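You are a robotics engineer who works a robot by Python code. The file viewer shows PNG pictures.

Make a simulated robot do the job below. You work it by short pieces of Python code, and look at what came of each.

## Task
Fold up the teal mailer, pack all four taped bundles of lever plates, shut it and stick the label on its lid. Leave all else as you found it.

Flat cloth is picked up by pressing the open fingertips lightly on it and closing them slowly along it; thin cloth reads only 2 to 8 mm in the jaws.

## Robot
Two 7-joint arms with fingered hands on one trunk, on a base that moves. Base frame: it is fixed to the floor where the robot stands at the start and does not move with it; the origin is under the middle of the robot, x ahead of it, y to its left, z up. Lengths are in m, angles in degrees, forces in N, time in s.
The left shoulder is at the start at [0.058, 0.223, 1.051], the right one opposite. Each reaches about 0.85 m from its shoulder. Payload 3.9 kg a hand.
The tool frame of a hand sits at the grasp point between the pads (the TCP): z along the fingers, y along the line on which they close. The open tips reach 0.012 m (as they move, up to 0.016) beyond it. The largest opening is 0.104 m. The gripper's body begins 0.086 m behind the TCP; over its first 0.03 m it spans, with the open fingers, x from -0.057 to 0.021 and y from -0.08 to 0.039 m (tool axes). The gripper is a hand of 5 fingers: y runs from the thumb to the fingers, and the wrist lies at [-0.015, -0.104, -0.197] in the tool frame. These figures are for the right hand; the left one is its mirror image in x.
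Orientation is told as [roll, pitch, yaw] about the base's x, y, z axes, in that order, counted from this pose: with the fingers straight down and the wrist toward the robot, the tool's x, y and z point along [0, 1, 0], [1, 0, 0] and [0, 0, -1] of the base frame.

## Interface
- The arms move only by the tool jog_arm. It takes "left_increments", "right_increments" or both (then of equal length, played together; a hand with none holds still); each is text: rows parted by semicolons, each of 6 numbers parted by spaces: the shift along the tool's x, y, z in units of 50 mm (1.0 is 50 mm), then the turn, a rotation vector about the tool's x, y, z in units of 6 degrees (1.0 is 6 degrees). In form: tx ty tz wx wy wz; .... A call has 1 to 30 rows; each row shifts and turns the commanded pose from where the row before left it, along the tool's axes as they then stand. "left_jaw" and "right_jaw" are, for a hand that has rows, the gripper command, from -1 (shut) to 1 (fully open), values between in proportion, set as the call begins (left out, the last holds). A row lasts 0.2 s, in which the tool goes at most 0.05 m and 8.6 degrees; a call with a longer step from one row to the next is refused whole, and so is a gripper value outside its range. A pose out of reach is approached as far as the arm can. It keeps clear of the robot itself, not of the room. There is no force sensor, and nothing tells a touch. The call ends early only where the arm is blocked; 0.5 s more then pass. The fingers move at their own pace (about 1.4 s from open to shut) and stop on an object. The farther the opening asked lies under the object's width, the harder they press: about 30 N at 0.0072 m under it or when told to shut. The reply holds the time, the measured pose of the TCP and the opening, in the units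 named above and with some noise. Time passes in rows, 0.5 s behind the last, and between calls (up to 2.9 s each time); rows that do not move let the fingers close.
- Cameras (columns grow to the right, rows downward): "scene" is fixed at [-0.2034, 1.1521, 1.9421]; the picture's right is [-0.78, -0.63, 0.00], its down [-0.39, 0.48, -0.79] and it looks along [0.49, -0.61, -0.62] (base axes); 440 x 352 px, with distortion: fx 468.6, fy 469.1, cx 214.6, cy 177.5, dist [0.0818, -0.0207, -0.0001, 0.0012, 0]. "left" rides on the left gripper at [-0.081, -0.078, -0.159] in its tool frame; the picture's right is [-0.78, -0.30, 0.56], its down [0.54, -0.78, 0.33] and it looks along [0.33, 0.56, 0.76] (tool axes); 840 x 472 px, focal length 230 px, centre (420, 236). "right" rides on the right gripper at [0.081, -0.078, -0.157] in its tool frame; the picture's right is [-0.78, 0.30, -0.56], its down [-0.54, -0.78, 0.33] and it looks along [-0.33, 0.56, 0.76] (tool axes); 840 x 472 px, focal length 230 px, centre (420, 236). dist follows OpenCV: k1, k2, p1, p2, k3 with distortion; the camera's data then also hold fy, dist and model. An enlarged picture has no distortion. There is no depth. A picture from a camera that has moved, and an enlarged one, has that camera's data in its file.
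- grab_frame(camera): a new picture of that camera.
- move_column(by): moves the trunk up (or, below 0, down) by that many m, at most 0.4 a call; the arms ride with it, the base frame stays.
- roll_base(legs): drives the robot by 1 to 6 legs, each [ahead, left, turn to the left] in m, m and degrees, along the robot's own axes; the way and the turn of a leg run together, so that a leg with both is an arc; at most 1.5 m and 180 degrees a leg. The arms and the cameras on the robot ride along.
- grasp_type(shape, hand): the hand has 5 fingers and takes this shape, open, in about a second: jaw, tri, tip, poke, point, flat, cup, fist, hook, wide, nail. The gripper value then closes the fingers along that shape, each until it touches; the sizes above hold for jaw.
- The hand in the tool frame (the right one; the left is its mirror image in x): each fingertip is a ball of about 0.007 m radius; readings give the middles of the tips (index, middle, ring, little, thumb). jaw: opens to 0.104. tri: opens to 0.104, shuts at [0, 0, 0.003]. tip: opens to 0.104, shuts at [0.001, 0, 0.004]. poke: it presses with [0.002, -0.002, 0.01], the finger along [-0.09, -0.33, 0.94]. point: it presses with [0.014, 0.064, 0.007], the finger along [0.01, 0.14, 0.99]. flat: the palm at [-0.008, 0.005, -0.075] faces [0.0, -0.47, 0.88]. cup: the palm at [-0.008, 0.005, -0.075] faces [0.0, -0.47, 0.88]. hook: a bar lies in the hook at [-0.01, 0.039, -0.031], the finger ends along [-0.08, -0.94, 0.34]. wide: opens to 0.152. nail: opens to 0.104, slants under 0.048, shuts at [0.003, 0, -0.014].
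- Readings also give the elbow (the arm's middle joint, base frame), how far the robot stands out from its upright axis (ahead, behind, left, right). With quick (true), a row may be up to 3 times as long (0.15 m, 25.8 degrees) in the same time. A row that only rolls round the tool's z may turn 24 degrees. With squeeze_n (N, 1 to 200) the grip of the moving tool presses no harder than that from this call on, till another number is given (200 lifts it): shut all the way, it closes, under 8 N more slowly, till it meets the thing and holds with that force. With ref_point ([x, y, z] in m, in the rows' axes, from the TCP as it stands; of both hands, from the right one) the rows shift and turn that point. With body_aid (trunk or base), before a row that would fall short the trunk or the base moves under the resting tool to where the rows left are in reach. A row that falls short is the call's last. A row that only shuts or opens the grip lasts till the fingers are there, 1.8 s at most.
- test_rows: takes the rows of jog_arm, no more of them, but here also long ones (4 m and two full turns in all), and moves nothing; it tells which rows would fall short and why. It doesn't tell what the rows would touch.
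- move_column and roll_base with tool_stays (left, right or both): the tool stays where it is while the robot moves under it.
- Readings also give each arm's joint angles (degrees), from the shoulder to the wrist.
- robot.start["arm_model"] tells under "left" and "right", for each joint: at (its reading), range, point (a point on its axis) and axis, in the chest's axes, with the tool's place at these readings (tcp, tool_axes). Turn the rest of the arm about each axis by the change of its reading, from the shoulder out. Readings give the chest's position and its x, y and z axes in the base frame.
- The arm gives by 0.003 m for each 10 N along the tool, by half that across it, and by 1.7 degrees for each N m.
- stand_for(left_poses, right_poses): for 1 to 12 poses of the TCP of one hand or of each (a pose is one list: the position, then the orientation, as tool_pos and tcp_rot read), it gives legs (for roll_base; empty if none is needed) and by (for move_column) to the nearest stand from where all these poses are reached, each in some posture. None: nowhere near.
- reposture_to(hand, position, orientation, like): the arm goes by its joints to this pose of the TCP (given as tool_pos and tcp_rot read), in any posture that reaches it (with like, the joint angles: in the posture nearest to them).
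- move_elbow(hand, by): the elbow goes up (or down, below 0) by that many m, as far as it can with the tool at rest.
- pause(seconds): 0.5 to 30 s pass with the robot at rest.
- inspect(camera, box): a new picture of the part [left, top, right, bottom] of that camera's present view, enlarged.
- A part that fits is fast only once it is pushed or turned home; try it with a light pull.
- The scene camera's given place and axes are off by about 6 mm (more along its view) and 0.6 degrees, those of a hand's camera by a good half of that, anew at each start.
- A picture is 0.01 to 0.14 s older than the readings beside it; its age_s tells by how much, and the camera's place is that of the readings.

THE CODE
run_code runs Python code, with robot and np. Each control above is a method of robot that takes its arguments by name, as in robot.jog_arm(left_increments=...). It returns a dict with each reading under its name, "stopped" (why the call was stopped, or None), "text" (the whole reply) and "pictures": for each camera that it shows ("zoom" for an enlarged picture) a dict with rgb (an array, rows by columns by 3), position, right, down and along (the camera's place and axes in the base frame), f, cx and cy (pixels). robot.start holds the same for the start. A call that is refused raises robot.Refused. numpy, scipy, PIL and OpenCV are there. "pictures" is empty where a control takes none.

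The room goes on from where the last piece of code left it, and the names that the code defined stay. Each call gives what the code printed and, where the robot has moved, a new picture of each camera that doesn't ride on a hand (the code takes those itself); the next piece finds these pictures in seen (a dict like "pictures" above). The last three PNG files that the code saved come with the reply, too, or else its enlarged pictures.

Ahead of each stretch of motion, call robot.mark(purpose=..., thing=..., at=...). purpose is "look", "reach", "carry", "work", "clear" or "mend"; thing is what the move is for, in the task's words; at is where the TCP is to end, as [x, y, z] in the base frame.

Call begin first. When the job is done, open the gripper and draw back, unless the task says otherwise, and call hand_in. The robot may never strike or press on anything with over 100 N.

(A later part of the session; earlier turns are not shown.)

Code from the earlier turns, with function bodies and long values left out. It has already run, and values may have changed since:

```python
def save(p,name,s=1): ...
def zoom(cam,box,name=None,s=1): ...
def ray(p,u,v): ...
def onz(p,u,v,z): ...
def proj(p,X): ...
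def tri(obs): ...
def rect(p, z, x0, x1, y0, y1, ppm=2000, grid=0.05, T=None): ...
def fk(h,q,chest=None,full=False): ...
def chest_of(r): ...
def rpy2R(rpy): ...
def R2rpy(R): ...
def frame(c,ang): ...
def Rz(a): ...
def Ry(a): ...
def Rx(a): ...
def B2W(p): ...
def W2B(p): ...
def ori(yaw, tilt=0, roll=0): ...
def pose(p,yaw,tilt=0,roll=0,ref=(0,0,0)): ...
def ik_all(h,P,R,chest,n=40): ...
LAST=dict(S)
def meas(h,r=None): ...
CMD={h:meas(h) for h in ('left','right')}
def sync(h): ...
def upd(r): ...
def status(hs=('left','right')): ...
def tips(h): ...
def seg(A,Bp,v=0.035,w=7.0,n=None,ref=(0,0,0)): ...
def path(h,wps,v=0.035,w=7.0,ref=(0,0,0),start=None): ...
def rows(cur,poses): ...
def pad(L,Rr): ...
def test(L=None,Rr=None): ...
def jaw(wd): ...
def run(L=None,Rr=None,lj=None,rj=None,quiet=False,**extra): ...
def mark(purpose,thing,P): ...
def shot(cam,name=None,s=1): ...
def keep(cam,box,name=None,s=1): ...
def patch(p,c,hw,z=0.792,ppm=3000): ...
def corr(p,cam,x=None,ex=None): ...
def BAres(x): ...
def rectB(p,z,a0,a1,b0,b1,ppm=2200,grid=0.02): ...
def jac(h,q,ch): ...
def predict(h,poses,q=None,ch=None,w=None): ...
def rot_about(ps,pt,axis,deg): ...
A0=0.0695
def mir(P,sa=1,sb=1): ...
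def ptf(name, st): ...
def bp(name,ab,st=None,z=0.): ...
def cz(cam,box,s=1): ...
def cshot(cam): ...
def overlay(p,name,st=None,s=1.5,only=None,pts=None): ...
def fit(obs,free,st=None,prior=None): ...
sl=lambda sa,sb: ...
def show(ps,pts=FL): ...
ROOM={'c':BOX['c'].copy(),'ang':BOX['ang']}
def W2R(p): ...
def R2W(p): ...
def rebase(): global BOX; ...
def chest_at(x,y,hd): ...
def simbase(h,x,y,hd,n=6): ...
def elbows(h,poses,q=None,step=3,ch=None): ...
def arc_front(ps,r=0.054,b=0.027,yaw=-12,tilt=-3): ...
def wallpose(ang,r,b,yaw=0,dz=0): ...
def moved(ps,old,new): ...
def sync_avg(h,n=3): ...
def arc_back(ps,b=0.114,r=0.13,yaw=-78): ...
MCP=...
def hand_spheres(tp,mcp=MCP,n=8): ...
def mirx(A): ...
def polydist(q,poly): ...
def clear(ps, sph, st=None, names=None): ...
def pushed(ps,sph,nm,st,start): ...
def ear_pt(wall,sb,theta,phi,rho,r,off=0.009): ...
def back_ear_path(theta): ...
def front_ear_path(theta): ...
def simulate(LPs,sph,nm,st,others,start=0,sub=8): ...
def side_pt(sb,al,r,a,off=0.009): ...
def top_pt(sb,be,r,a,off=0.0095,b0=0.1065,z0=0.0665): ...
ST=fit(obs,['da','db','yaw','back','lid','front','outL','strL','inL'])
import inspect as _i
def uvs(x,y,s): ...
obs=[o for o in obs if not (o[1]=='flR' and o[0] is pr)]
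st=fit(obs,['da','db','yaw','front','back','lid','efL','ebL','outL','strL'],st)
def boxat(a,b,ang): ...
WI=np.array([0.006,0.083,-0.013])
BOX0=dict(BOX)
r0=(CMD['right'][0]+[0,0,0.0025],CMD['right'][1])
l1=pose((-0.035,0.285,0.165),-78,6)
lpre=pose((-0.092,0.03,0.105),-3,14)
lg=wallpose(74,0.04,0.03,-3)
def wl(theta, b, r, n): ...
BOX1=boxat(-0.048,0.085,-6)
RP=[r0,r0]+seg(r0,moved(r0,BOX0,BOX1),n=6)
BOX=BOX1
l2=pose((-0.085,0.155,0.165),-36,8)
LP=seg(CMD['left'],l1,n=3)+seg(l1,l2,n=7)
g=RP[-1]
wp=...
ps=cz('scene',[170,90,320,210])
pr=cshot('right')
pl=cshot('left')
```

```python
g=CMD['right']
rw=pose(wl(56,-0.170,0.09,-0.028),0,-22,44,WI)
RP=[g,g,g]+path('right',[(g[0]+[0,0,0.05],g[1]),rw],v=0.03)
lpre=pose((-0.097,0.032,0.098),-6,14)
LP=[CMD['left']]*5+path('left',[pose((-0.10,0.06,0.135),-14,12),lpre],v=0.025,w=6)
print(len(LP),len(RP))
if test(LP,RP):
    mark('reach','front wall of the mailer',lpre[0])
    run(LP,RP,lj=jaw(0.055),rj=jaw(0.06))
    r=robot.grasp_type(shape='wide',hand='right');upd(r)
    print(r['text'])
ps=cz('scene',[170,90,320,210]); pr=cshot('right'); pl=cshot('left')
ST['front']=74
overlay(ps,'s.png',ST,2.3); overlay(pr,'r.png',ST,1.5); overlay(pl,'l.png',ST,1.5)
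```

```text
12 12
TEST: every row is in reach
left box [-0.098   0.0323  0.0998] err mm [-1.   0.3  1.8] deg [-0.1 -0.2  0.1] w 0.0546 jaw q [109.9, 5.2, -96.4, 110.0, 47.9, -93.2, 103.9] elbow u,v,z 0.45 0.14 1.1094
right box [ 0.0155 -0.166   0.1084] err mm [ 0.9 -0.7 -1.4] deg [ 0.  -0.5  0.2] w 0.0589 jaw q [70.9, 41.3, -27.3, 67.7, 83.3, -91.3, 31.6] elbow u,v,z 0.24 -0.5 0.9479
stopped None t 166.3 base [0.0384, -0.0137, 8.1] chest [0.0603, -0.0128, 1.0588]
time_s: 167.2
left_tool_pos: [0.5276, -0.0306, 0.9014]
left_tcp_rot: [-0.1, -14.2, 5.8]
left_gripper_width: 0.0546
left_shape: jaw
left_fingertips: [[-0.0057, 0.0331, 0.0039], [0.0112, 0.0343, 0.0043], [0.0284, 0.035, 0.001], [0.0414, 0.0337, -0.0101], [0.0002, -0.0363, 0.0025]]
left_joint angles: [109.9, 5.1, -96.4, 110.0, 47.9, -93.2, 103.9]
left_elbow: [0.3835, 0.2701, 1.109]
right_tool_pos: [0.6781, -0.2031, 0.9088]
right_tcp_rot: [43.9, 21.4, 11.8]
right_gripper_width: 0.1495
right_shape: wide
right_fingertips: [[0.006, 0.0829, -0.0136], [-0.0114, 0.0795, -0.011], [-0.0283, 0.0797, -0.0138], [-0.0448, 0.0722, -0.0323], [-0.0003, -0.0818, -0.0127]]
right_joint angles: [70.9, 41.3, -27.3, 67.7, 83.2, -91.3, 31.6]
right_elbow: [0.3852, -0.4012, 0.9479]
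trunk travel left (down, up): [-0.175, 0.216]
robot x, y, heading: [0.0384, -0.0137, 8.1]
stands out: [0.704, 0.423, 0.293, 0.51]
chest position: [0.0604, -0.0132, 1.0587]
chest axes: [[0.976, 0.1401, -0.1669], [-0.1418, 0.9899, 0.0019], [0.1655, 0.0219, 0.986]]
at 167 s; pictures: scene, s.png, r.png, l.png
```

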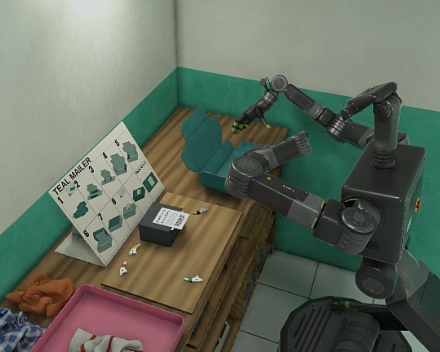

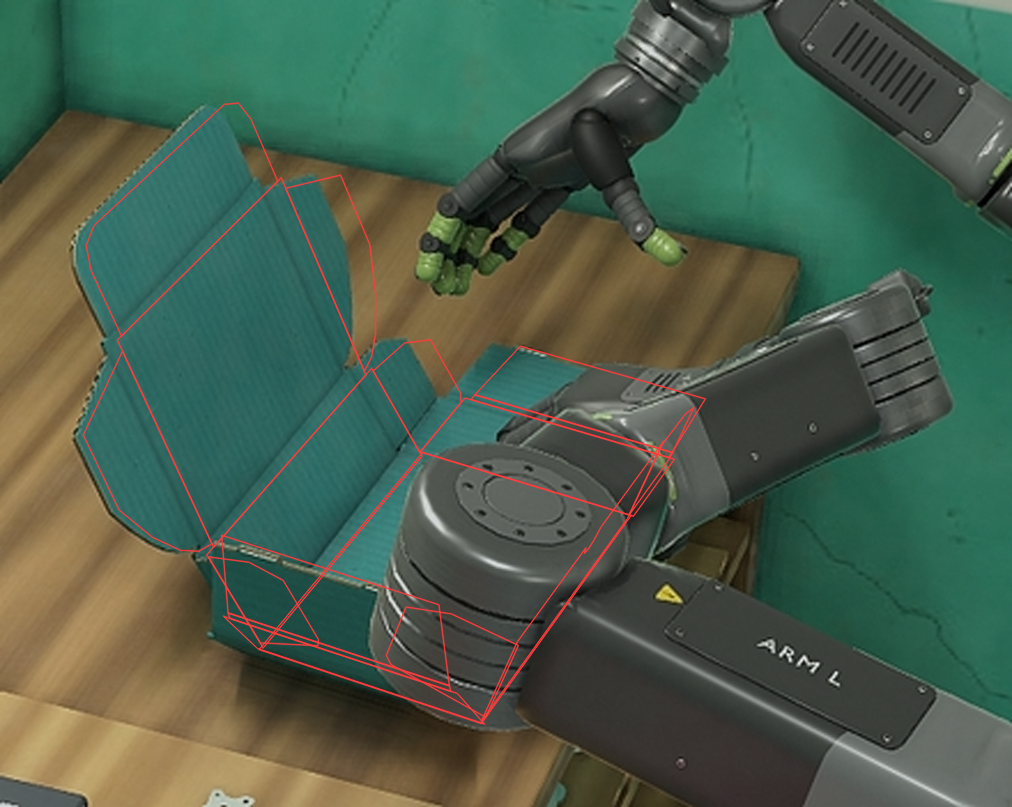

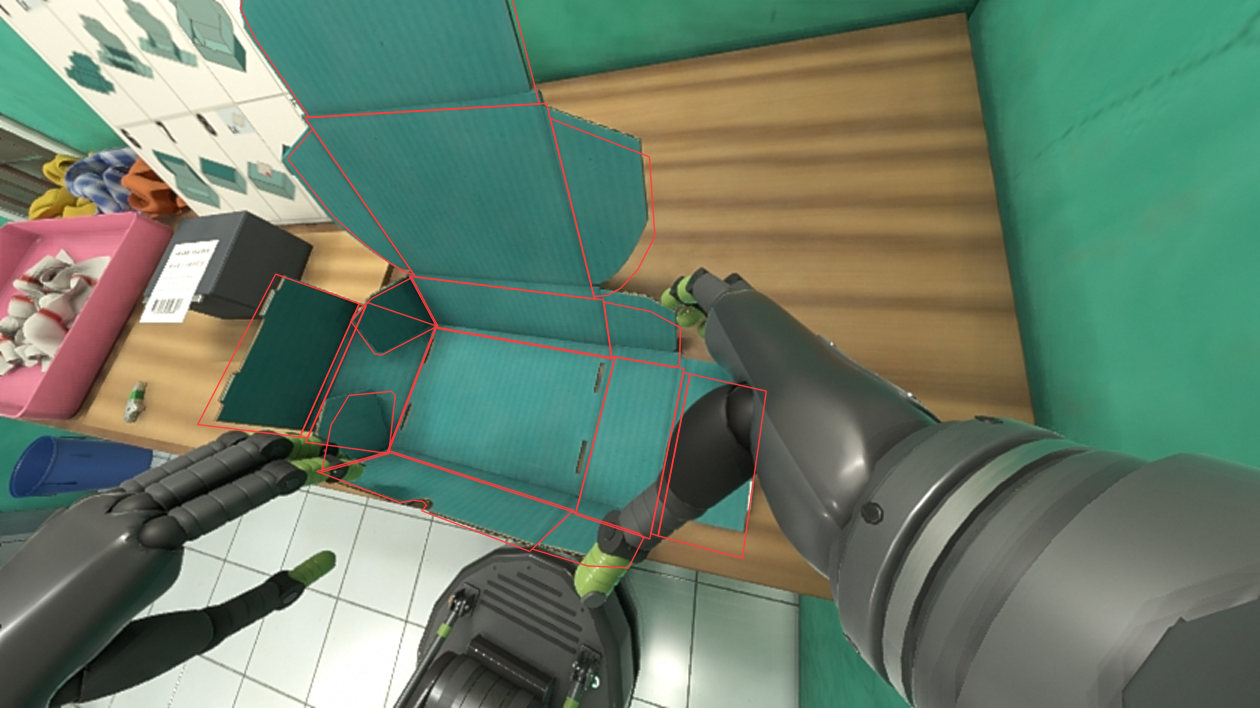

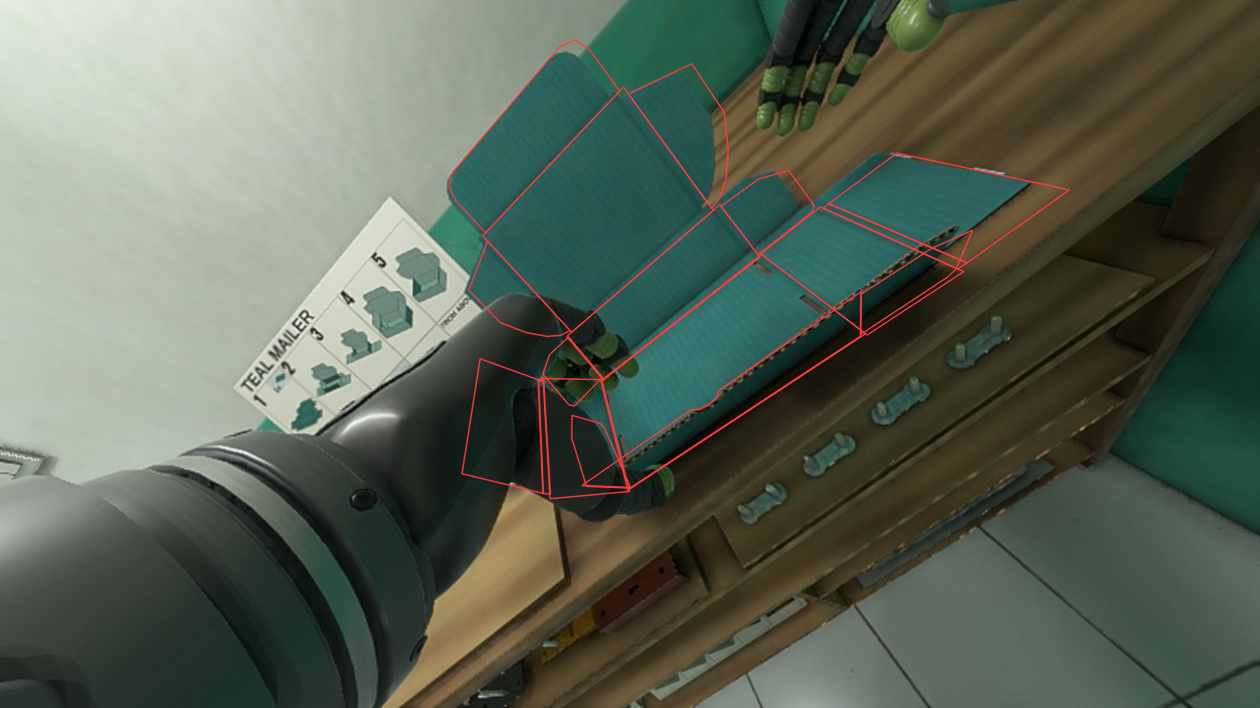

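```python
P,R=meas('right')
def ontool(p,uv,x0):
    o=p['position'];d=ray(p,uv)
    if isinstance(d,tuple): o,d=d
    o_=R.T@(o-P);d_=R.T@d;t_=(x0-o_[0])/d_[0];return (o_+t_*d_).round(4)
for nm,uv,x0 in [('itip',(427,267),0.006),('iDIP',(430,243),0.007),('iPIP',(447,207),0.008),('iMCP',(505,160),0.01),('ttip',(670,252),0),('tIP',(640,230),0.003),('tMCP',(612,175),0.01),('tCMC',(588,125),0.015)]:
    print(nm,ontool(ps,uvs(*uv,2.3),x0))
for nm,u1,u2 in [('ttip',(670,252),(595,585)),('tIP',(640,230),(620,540)),('tCMC',(588,125),(738,405))]:
    X=tri([(ps,uvs(*u1,2.3)),(pr,uvs(*u2,1.5))]) if True else None
    X=X[0] if isinstance(X,tuple) else X
    print(nm,(R.T@(X-P)).round(4))
obs=[(pr,'base',(0.0368,-0.1018),uvs(598,378,1.5)),(pr,'base',(-0.0368,-0.1018),uvs(581,457,1.5)),(pr,'base',(0.0695,0.1085),uvs(436,324,1.5)),(pr,'flR',(0.243,-0.1535),uvs(641,139,1.5)),(pr,'lid',(0.27,-0.0975),uvs(541,92,1.5)),
(pr,'inR',(-0.064,-0.2445),uvs(745,530,1.5)),(pr,'inL',(0.064,0.2445),uvs(288,277,1.5)),(pr,'inL',(-0.064,0.2445),uvs(216,425,1.5)),
(pl,'base',(0.0368,-0.1018),uvs(765,268,1.5)),(pl,'base',(-0.0368,-0.1018),uvs(813,304,1.5)),(pl,'inR',(-0.064,-0.2445),uvs(1029,183,1.5)),(pl,'inR',(0.064,-0.2445),uvs(881,152,1.5)),(pl,'efR',(-0.117,-0.1705),uvs(955,228,1.5)),(pl,'front',(-0.125,0),uvs(706,407,1.5)),
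(ps,'inR',(0.064,-0.2445),uvs(490,345,2.3)),(ps,'flR',(0.243,-0.1535),uvs(315,178,2.3)),(ps,'flL',(0.243,0.1535),uvs(76,441,2.3)),(ps,'outL',(0.071,0.1745),uvs(209,636,2.3)),(ps,'inL',(0.064,0.2445),uvs(214,541,2.3))]
st=fit(obs,['da','db','yaw','front','back','lid','outL','strL'])
overlay(pr,'r.png',st,1.5); overlay(pl,'l.png',st,1.5)
```

```text
Traceback (most recent call last):
  File "code84", line 7, in <module>
    print(nm,ontool(ps,uvs(*uv,2.3),x0))
             ~~~~~~^^^^^^^^^^^^^^^^^^^^
  File "code84", line 3, in ontool
    o=p['position'];d=ray(p,uv)
                      ~~~^^^^^^
TypeError: ray() missing 1 required positional argument: 'v'
at 167 s; pictures: none, as the robot has not moved
```

```python
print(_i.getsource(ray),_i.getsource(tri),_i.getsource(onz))
def ontool(p,uv,x0):
    o=p['position'];d=ray(p,*uv)
    if isinstance(d,tuple): o,d=d
    o_=R.T@(o-P);d_=R.T@d;t_=(x0-o_[0])/d_[0];return (o_+t_*d_).round(4)
for nm,uv,x0 in [('itip',(427,267),0.006),('iDIP',(430,243),0.007),('iPIP',(447,207),0.008),('iMCP',(505,160),0.01),('ttip',(670,252),0),('tIP',(640,230),0.003),('tMCP',(612,175),0.01),('tCMC',(588,125),0.015)]:
    print(nm,ontool(ps,uvs(*uv,2.3),x0))
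obs=[(pr,'base',(0.0368,-0.1018),uvs(598,378,1.5)),(pr,'base',(-0.0368,-0.1018),uvs(581,457,1.5)),(pr,'base',(0.0695,0.1085),uvs(436,324,1.5)),(pr,'flR',(0.243,-0.1535),uvs(641,139,1.5)),(pr,'lid',(0.27,-0.0975),uvs(541,92,1.5)),
(pr,'inR',(-0.064,-0.2445),uvs(745,530,1.5)),(pr,'inL',(0.064,0.2445),uvs(288,277,1.5)),(pr,'inL',(-0.064,0.2445),uvs(216,425,1.5)),
(pl,'base',(0.0368,-0.1018),uvs(765,268,1.5)),(pl,'base',(-0.0368,-0.1018),uvs(813,304,1.5)),(pl,'inR',(-0.064,-0.2445),uvs(1029,183,1.5)),(pl,'inR',(0.064,-0.2445),uvs(881,152,1.5)),(pl,'efR',(-0.117,-0.1705),uvs(955,228,1.5)),(pl,'front',(-0.125,0),uvs(706,407,1.5)),
(ps,'inR',(0.064,-0.2445),uvs(490,345,2.3)),(ps,'flR',(0.243,-0.1535),uvs(315,178,2.3)),(ps,'flL',(0.243,0.1535),uvs(76,441,2.3)),(ps,'outL',(0.071,0.1745),uvs(209,636,2.3)),(ps,'inL',(0.064,0.2445),uvs(214,541,2.3))]
st=fit(obs,['da','db','yaw','front','back','lid','outL','strL'])
overlay(pr,'r.png',st,1.5); overlay(pl,'l.png',st,1.5)
```

```text
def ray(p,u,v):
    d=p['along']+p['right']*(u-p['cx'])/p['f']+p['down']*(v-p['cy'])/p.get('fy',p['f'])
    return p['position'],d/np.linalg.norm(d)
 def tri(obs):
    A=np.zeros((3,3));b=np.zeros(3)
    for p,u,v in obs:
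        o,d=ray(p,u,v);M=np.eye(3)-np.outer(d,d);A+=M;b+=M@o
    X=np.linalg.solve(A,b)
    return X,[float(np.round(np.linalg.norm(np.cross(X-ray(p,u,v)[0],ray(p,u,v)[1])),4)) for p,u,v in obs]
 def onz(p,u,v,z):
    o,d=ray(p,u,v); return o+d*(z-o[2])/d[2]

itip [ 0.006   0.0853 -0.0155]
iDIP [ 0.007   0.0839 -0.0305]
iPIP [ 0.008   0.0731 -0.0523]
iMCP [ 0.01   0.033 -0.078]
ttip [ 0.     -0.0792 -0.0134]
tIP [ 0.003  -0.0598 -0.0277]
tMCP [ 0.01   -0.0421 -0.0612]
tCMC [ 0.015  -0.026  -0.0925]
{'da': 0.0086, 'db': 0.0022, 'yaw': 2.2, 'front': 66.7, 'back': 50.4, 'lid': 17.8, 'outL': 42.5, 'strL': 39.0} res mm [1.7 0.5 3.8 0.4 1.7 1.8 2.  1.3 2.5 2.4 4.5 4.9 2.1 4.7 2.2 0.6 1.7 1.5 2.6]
at 167 s; pictures: r.png, l.png
```

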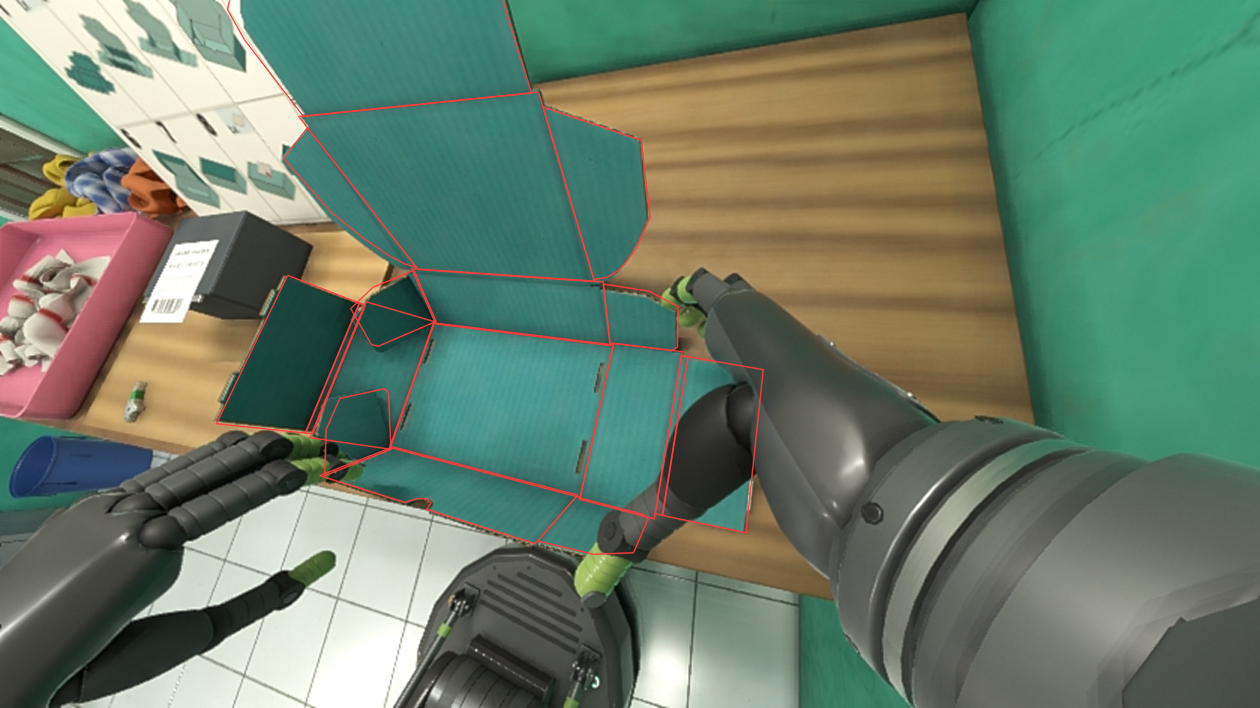

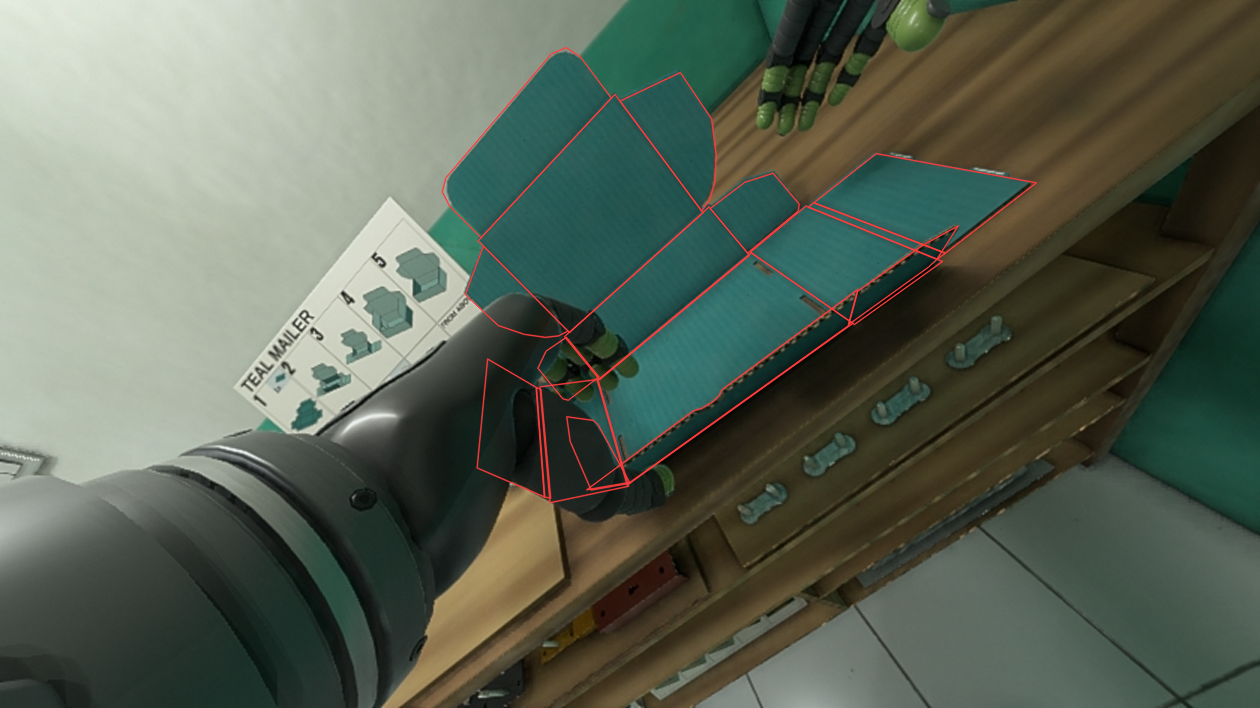

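```python
ST.update(st); ST.update(back=54,lid=11,outL=46,strL=27); rebase()
WT=np.array(LAST['right_fingertips'])
def chain(i,pts,r0,r1,n=4):
    out=[];pts=np.array(pts)
    for s_ in range(len(pts)-1):
        for u in np.linspace(0,1,n,endpoint=False): out.append((i,pts[s_]+(pts[s_+1]-pts[s_])*u,r0+(r1-r0)*(s_+u)/(len(pts)-1)))
    return out
M_=MCP*[-1,1,1]
WS=[]
for i in range(4): WS+=chain(i,[WT[i],WT[i]+[0.001,-0.001,-0.0155],WT[i]*0.5+M_[i]*0.5+[0,0.014,-0.006],M_[i]],0.007,0.0095)
WS+=chain(4,[WT[4],(0.003,-0.061,-0.027),(0.01,-0.043,-0.06),(0.015,-0.026,-0.0925)],0.008,0.014)
WM=WT[1]
def rep(ps_,st_,names=('back','lid','flR','ebR','front','efR','outR','base'),sph=WS):
    c=clear(ps_,sph,st_,names);zmin=min(W2B(ps_[0]+ps_[1]@c_)[2]-r_ for _,c_,r_ in sph)
    print('zmin %.3f'%zmin,{k_:(round(v[0]*1000,1),v[1],int(v[2])) for k_,v in c.items() if v[0]<0.012})
S90=dict(ST,front=90,back=90,lid=8)
for yaw,tl,rho,b_,z_ in [(-5,-12,48,-0.104,0.033),(-3,-10,48,-0.102,0.036),(-3,-8,52,-0.102,0.04),(0,-8,52,-0.100,0.04),(0,-6,55,-0.100,0.044)]:
    f=pose((0.0778,b_,z_),yaw,tl,rho,WM);print(yaw,tl,rho);show(f,WT);rep(f,S90)
print('approach')
SA=dict(ST,front=90)
for wp_ in [pose(wl(54,-0.182,0.078,0.016),0,-26,48,WM),pose(wl(54,-0.15,0.062,0.017),0,-28,48,WM),pose(wl(54,-0.118,0.048,0.016),0,-28,48,WM)]:
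    show(wp_,WT);rep(wp_,SA)
show(CMD['right'],WT);rep(CMD['right'],SA)
```

```text
box in room [-0.0393  0.0863  0.    ] -3.8
-5 -12 48
[[0.085, -0.095, 0.047], [0.078, -0.104, 0.033], [0.075, -0.117, 0.023], [0.065, -0.141, 0.024], [-0.077, -0.084, 0.076]]
zmin 0.016 {'back': (np.float64(0.0), 1, -1), 'lid': (np.float64(9.2), 0, -1), 'flR': (np.float64(-9.1), 0, 1), 'ebR': (np.float64(-8.7), 2, -1), 'front': (np.float64(0.7), 4, -1)}
-3 -10 48
[[0.084, -0.093, 0.05], [0.078, -0.102, 0.036], [0.075, -0.115, 0.025], [0.067, -0.14, 0.027], [-0.079, -0.088, 0.073]]
zmin 0.018 {'back': (np.float64(-0.1), 1, -1), 'lid': (np.float64(6.7), 0, -1), 'flR': (np.float64(-8.5), 0, 1), 'ebR': (np.float64(-8.9), 2, 1), 'front': (np.float64(-0.8), 4, -1), 'efR': (np.float64(8.4), 4, 1)}
-3 -8 52
[[0.084, -0.094, 0.055], [0.078, -0.102, 0.04], [0.076, -0.115, 0.028], [0.067, -0.139, 0.028], [-0.08, -0.088, 0.072]]
zmin 0.021 {'back': (np.float64(-0.2), 1, -1), 'lid': (np.float64(6.5), 0, -1), 'flR': (np.float64(-6.7), 0, 1), 'ebR': (np.float64(-8.6), 2, -1), 'front': (np.float64(-1.1), 4, 1), 'efR': (np.float64(6.8), 4, 1)}
0 -8 52
[[0.083, -0.091, 0.055], [0.078, -0.1, 0.04], [0.076, -0.113, 0.028], [0.069, -0.137, 0.028], [-0.081, -0.095, 0.072]]
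zmin 0.021 {'back': (np.float64(-0.1), 1, -1), 'lid': (np.float64(6.0), 0, -1), 'flR': (np.float64(-7.9), 0, 1), 'ebR': (np.float64(-9.4), 2, -1), 'front': (np.float64(-1.2), 4, 1), 'efR': (np.float64(3.4), 4, 1)}
0 -6 55
[[0.083, -0.092, 0.059], [0.078, -0.1, 0.044], [0.077, -0.112, 0.032], [0.069, -0.137, 0.03], [-0.082, -0.095, 0.071]]
zmin 0.023 {'back': (np.float64(-0.3), 1, -1), 'lid': (np.float64(4.8), 0, -1), 'flR': (np.float64(-6.5), 0, 1), 'ebR': (np.float64(-9.5), 2, 1), 'front': (np.float64(-2.2), 4, -1), 'efR': (np.float64(2.1), 4, -1)}
approach
[[0.138, -0.172, 0.066], [0.128, -0.182, 0.055], [0.124, -0.195, 0.045], [0.117, -0.22, 0.048], [-0.013, -0.176, 0.134]]
zmin 0.038 {}
[[0.13, -0.14, 0.053], [0.12, -0.15, 0.041], [0.115, -0.163, 0.032], [0.108, -0.188, 0.035], [-0.018, -0.144, 0.125]]
zmin 0.025 {'ebR': (np.float64(9.3), 1, -1)}
[[0.121, -0.108, 0.042], [0.111, -0.118, 0.03], [0.106, -0.131, 0.021], [0.099, -0.156, 0.025], [-0.027, -0.112, 0.114]]
zmin 0.014 {'back': (np.float64(9.3), 0, -1), 'flR': (np.float64(-3.6), 0, 1), 'ebR': (np.float64(-5.3), 3, -1)}
[[0.082, -0.176, 0.092], [0.073, -0.186, 0.08], [0.069, -0.2, 0.071], [0.062, -0.225, 0.075], [-0.073, -0.174, 0.149]]
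zmin 0.064 {}
at 167 s; pictures: none, as the robot has not moved
```

```python
lg=pose(W2B(wallpose(68,0.041,0.032)[0]),-4,17)
LP=path('left',[lg],v=0.016)
ra=pose(wl(54,-0.186,0.08,0.014),0,-26,48,WM)
rb=pose(wl(54,-0.15,0.064,0.018),0,-27,48,WM)
rc=pose(wl(54,-0.120,0.050,0.016),0,-27,48,WM)
RP=path('right',[ra,rb],v=0.022)
if test(LP,RP):
    mark('reach','front wall of the mailer',lg[0])
    run(LP,RP,quiet=True)
    LP=[lg]*5+[pose(W2B(wallpose(a_,0.041,0.032,dz=d_)[0]),-4,t_) for a_,t_,d_ in ((74,13,-0.0005),(80,9,-0.001),(86,5,-0.002),(90,2,-0.003))]
    RP=seg(rb,rc,n=5)
    mark('work','front wall of the mailer',LP[-1][0])
    run(LP,RP,lj=-1,squeeze_n=20)
print(tips('left').round(4));print(tips('right').round(4))
ST['front']=90
ps=cz('scene',[170,90,320,210]); pr=cshot('right'); pl=cshot('left')
overlay(ps,'s.png',ST,2.3); overlay(pr,'r.png',ST,1.5); overlay(pl,'l.png',ST,1.5)
```

```text
TEST: every row is in reach
left box [-0.0721  0.033   0.0417] err mm [-2.6  1.   2.7] deg [ 0.   0.2 -0.1] w 0.0057 jaw q [103.9, 4.6, -96.7, 96.1, 54.5, -86.3, 96.4] elbow u,v,z 0.45 0.13 1.0677
right box [ 0.0404 -0.1035  0.0701] err mm [-1.1  0.7  1. ] deg [-0.1 -0.4  0.2] w 0.152 wide q [73.3, 30.5, -30.5, 56.8, 80.0, -88.8, 32.3] elbow u,v,z 0.29 -0.45 0.9358
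stopped None t 171.7 base [0.0384, -0.0137, 8.1] chest [0.0629, -0.0122, 1.0563]
[[-0.0699  0.0274  0.037 ]
 [-0.0665  0.0443  0.0385]
 [-0.0682  0.061   0.0402]
 [-0.0265  0.0731  0.0549]
 [-0.0856  0.0341  0.0392]]
[[ 0.1206 -0.1094  0.0451]
 [ 0.1144 -0.12    0.0328]
 [ 0.1106 -0.1351  0.0245]
 [ 0.1062 -0.1639  0.0282]
 [-0.0303 -0.1142  0.1166]]
at 172 s; pictures: scene, s.png, r.png, l.png
```

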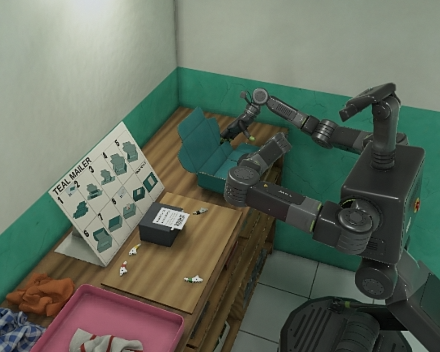

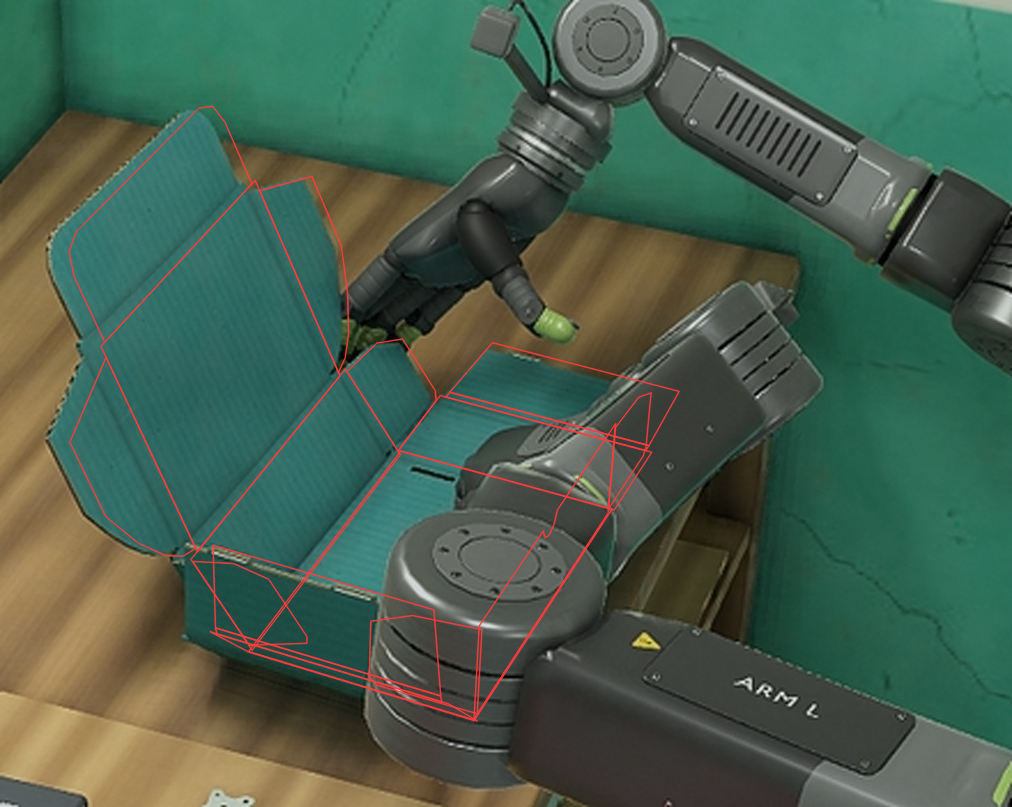

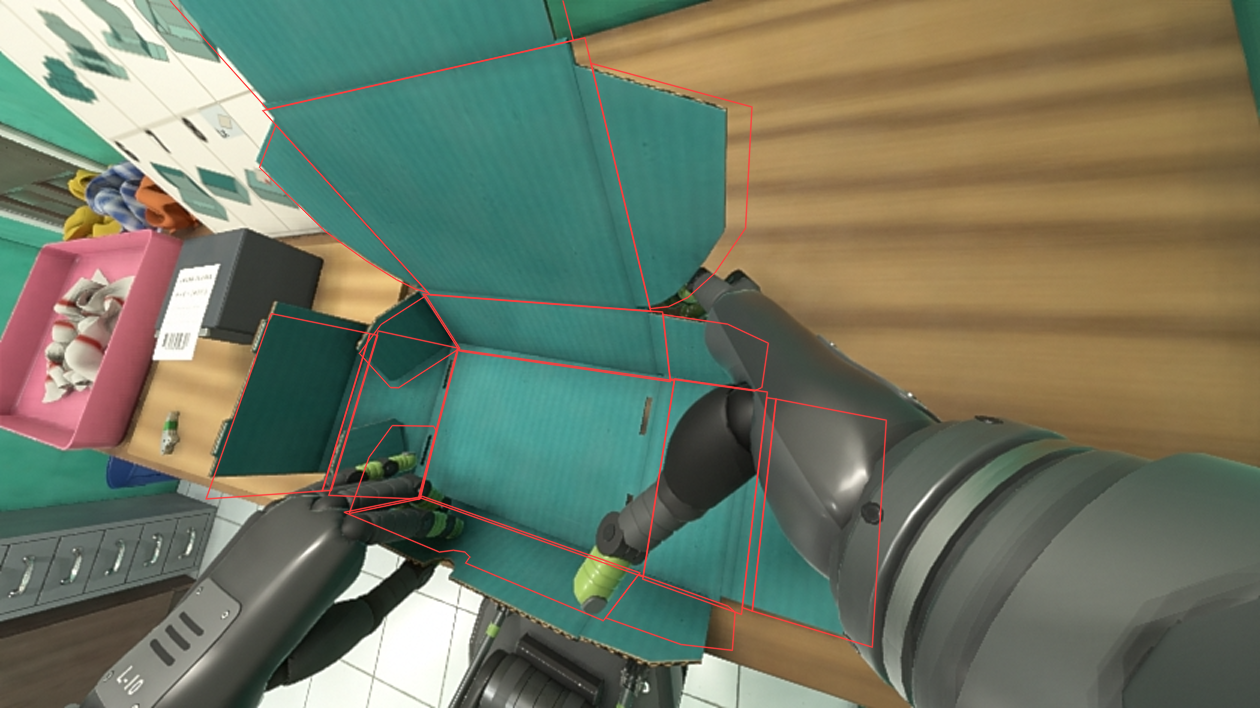

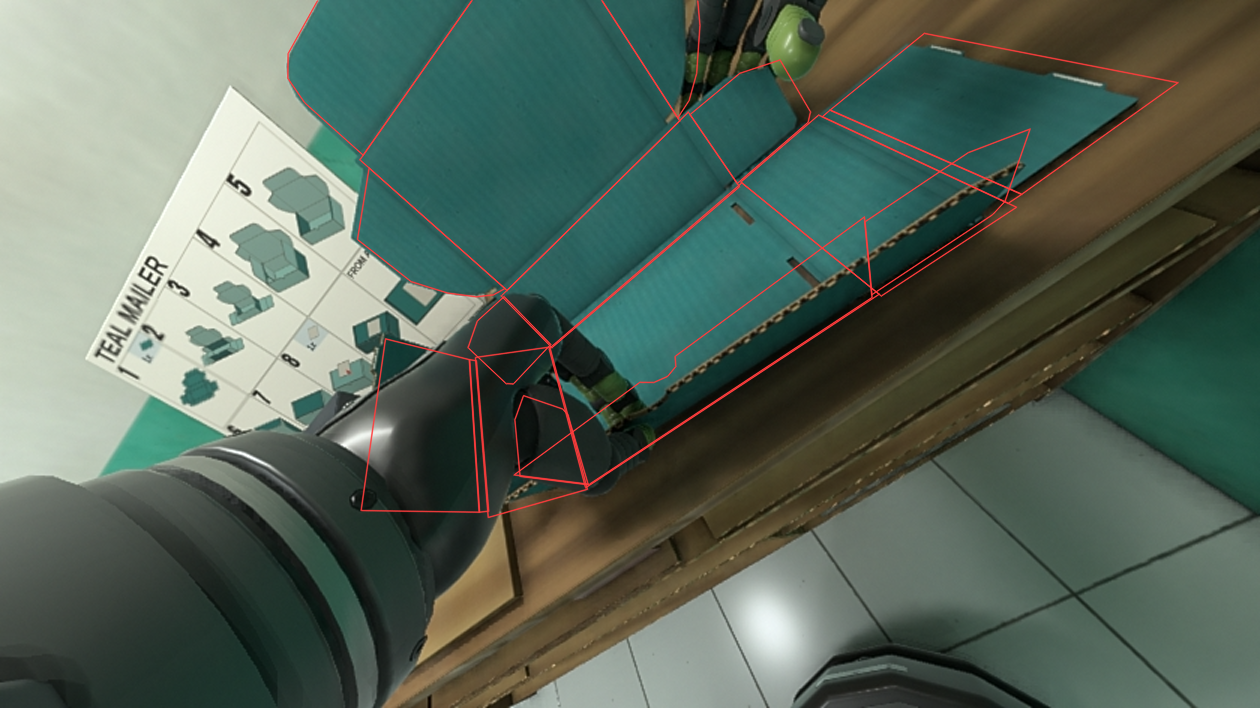

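```python
obs=[(pr,'base',(0.0368,-0.1018),uvs(646,415,1.5)),(pr,'base',(0.0695,0.1085),uvs(456,346,1.5)),(pr,'flR',(0.243,-0.1535),uvs(727,108,1.5)),(pr,'flR',(0.195,-0.1535),uvs(725,231,1.5)),(pr,'lid',(0.27,-0.0975),uvs(574,40,1.5)),
(pr,'inL',(0.064,0.2445),uvs(274,302,1.5)),(pr,'inL',(-0.064,0.2445),uvs(214,476,1.5)),(pr,'efR',(-0.117,-0.1705),uvs(700,660,1.5)),(pr,'base',(-0.0368,0.1018),uvs(426,450,1.5)),
(pl,'base',(0.0368,-0.1018),uvs(742,213,1.5)),(pl,'inR',(-0.064,-0.2445),uvs(1137,100,1.5)),(pl,'inR',(0.064,-0.2445),uvs(908,46,1.5)),(pl,'efR',(-0.117,-0.1705),uvs(1022,165,1.5)),(pl,'ebR',(0.117,-0.1705),uvs(770,66,1.5)),
(ps,'base',(0.0368,-0.1018),uvs(433,474,2.3)),(ps,'inR',(0.064,-0.2445),uvs(492,347,2.3)),(ps,'flR',(0.243,-0.1535),uvs(303,179,2.3)),(ps,'flL',(0.243,0.1535),uvs(48,440,2.3)),(ps,'outL',(0.071,0.1745),uvs(183,638,2.3)),(ps,'inL',(0.064,0.2445),uvs(187,545,2.3))]
st=fit(obs,['da','db','yaw','front','back','lid','outL','strL'])
overlay(pr,'r.png',st,1.5); overlay(pl,'l.png',st,1.5)
```

```text
{'da': 0.0067, 'db': 0.0108, 'yaw': -1.4, 'front': 74.1, 'back': 67.3, 'lid': -9.4, 'outL': 43.4, 'strL': 35.1} res mm [0.9 8.1 2.3 0.5 4.  2.  3.8 2.  1.1 1.8 2.9 1.  1.3 2.  1.7 4.3 1.  1.5 1.4 2.3]
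at 172 s; pictures: r.png, l.png
```

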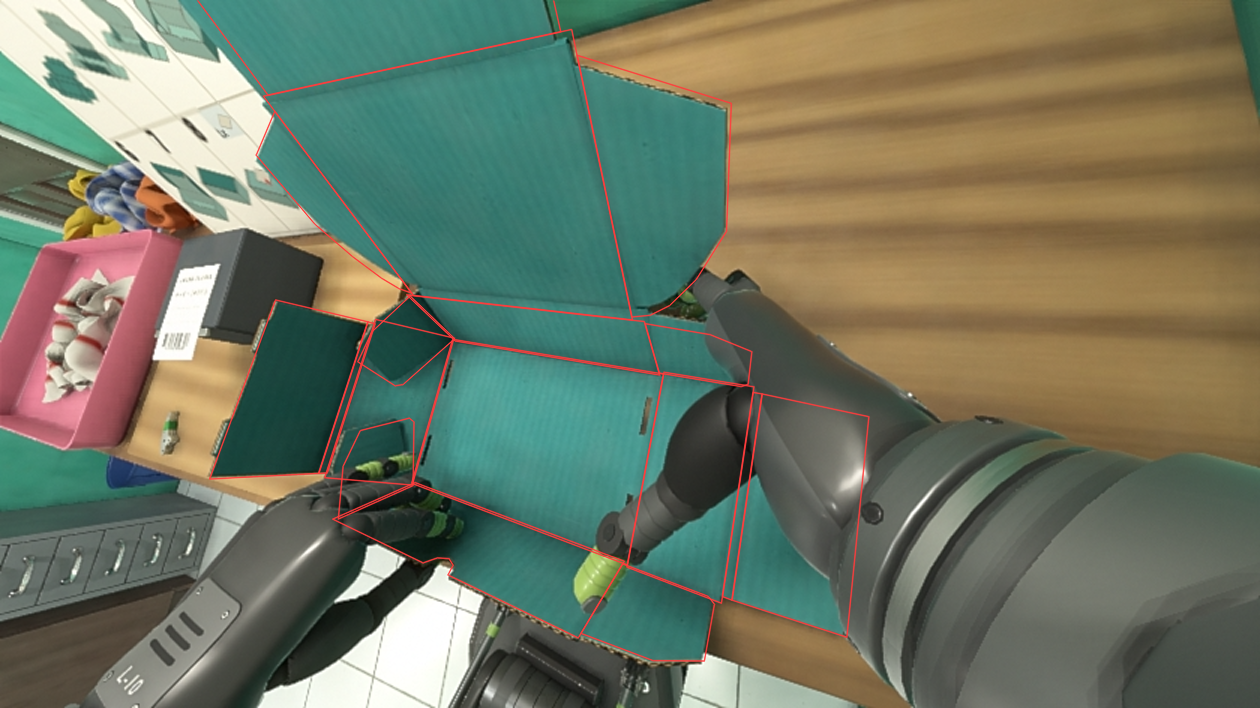

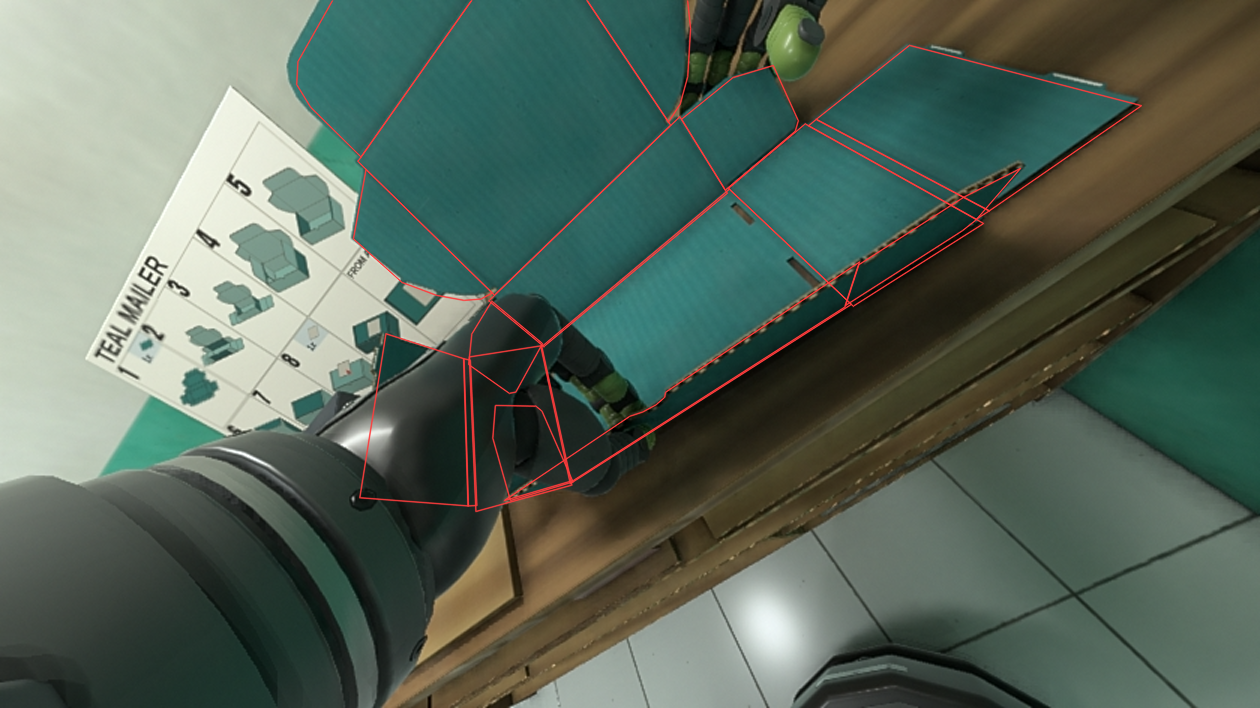

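```python
print(LAST['right_fingertips']);print(LAST['left_fingertips'])
st=fit(obs,['da','db','dz','yaw','pitch','roll','front','back','lid','outL','strL'])
overlay(pr,'r.png',st,1.5); overlay(pl,'l.png',st,1.5); overlay(ps,'s.png',st,2.3)
```

```text
[[0.006, 0.0829, -0.0136], [-0.0114, 0.0828, -0.0122], [-0.0283, 0.0831, -0.0173], [-0.0466, 0.0775, -0.0395], [0.0003, -0.0841, -0.0144]]
[[-0.0055, 0.0024, 0.0048], [0.0116, 0.0047, 0.0033], [0.0282, 0.0018, 0.0016], [0.0432, 0.043, -0.0119], [0.0001, -0.0136, 0.0021]]
{'da': 0.0066, 'db': 0.0108, 'dz': -0.0004, 'yaw': -1.4, 'pitch': -0.5, 'roll': -0.2, 'front': 73.9, 'back': 66.4, 'lid': -7.0, 'outL': 44.8, 'strL': 33.1} res mm [0.8 7.2 1.7 0.3 3.7 3.  4.1 1.9 1.2 2.  2.8 1.2 0.9 1.4 1.9 4.2 1.  2.8 1.1 1.6]
at 172 s; pictures: r.png, l.png, s.png
```

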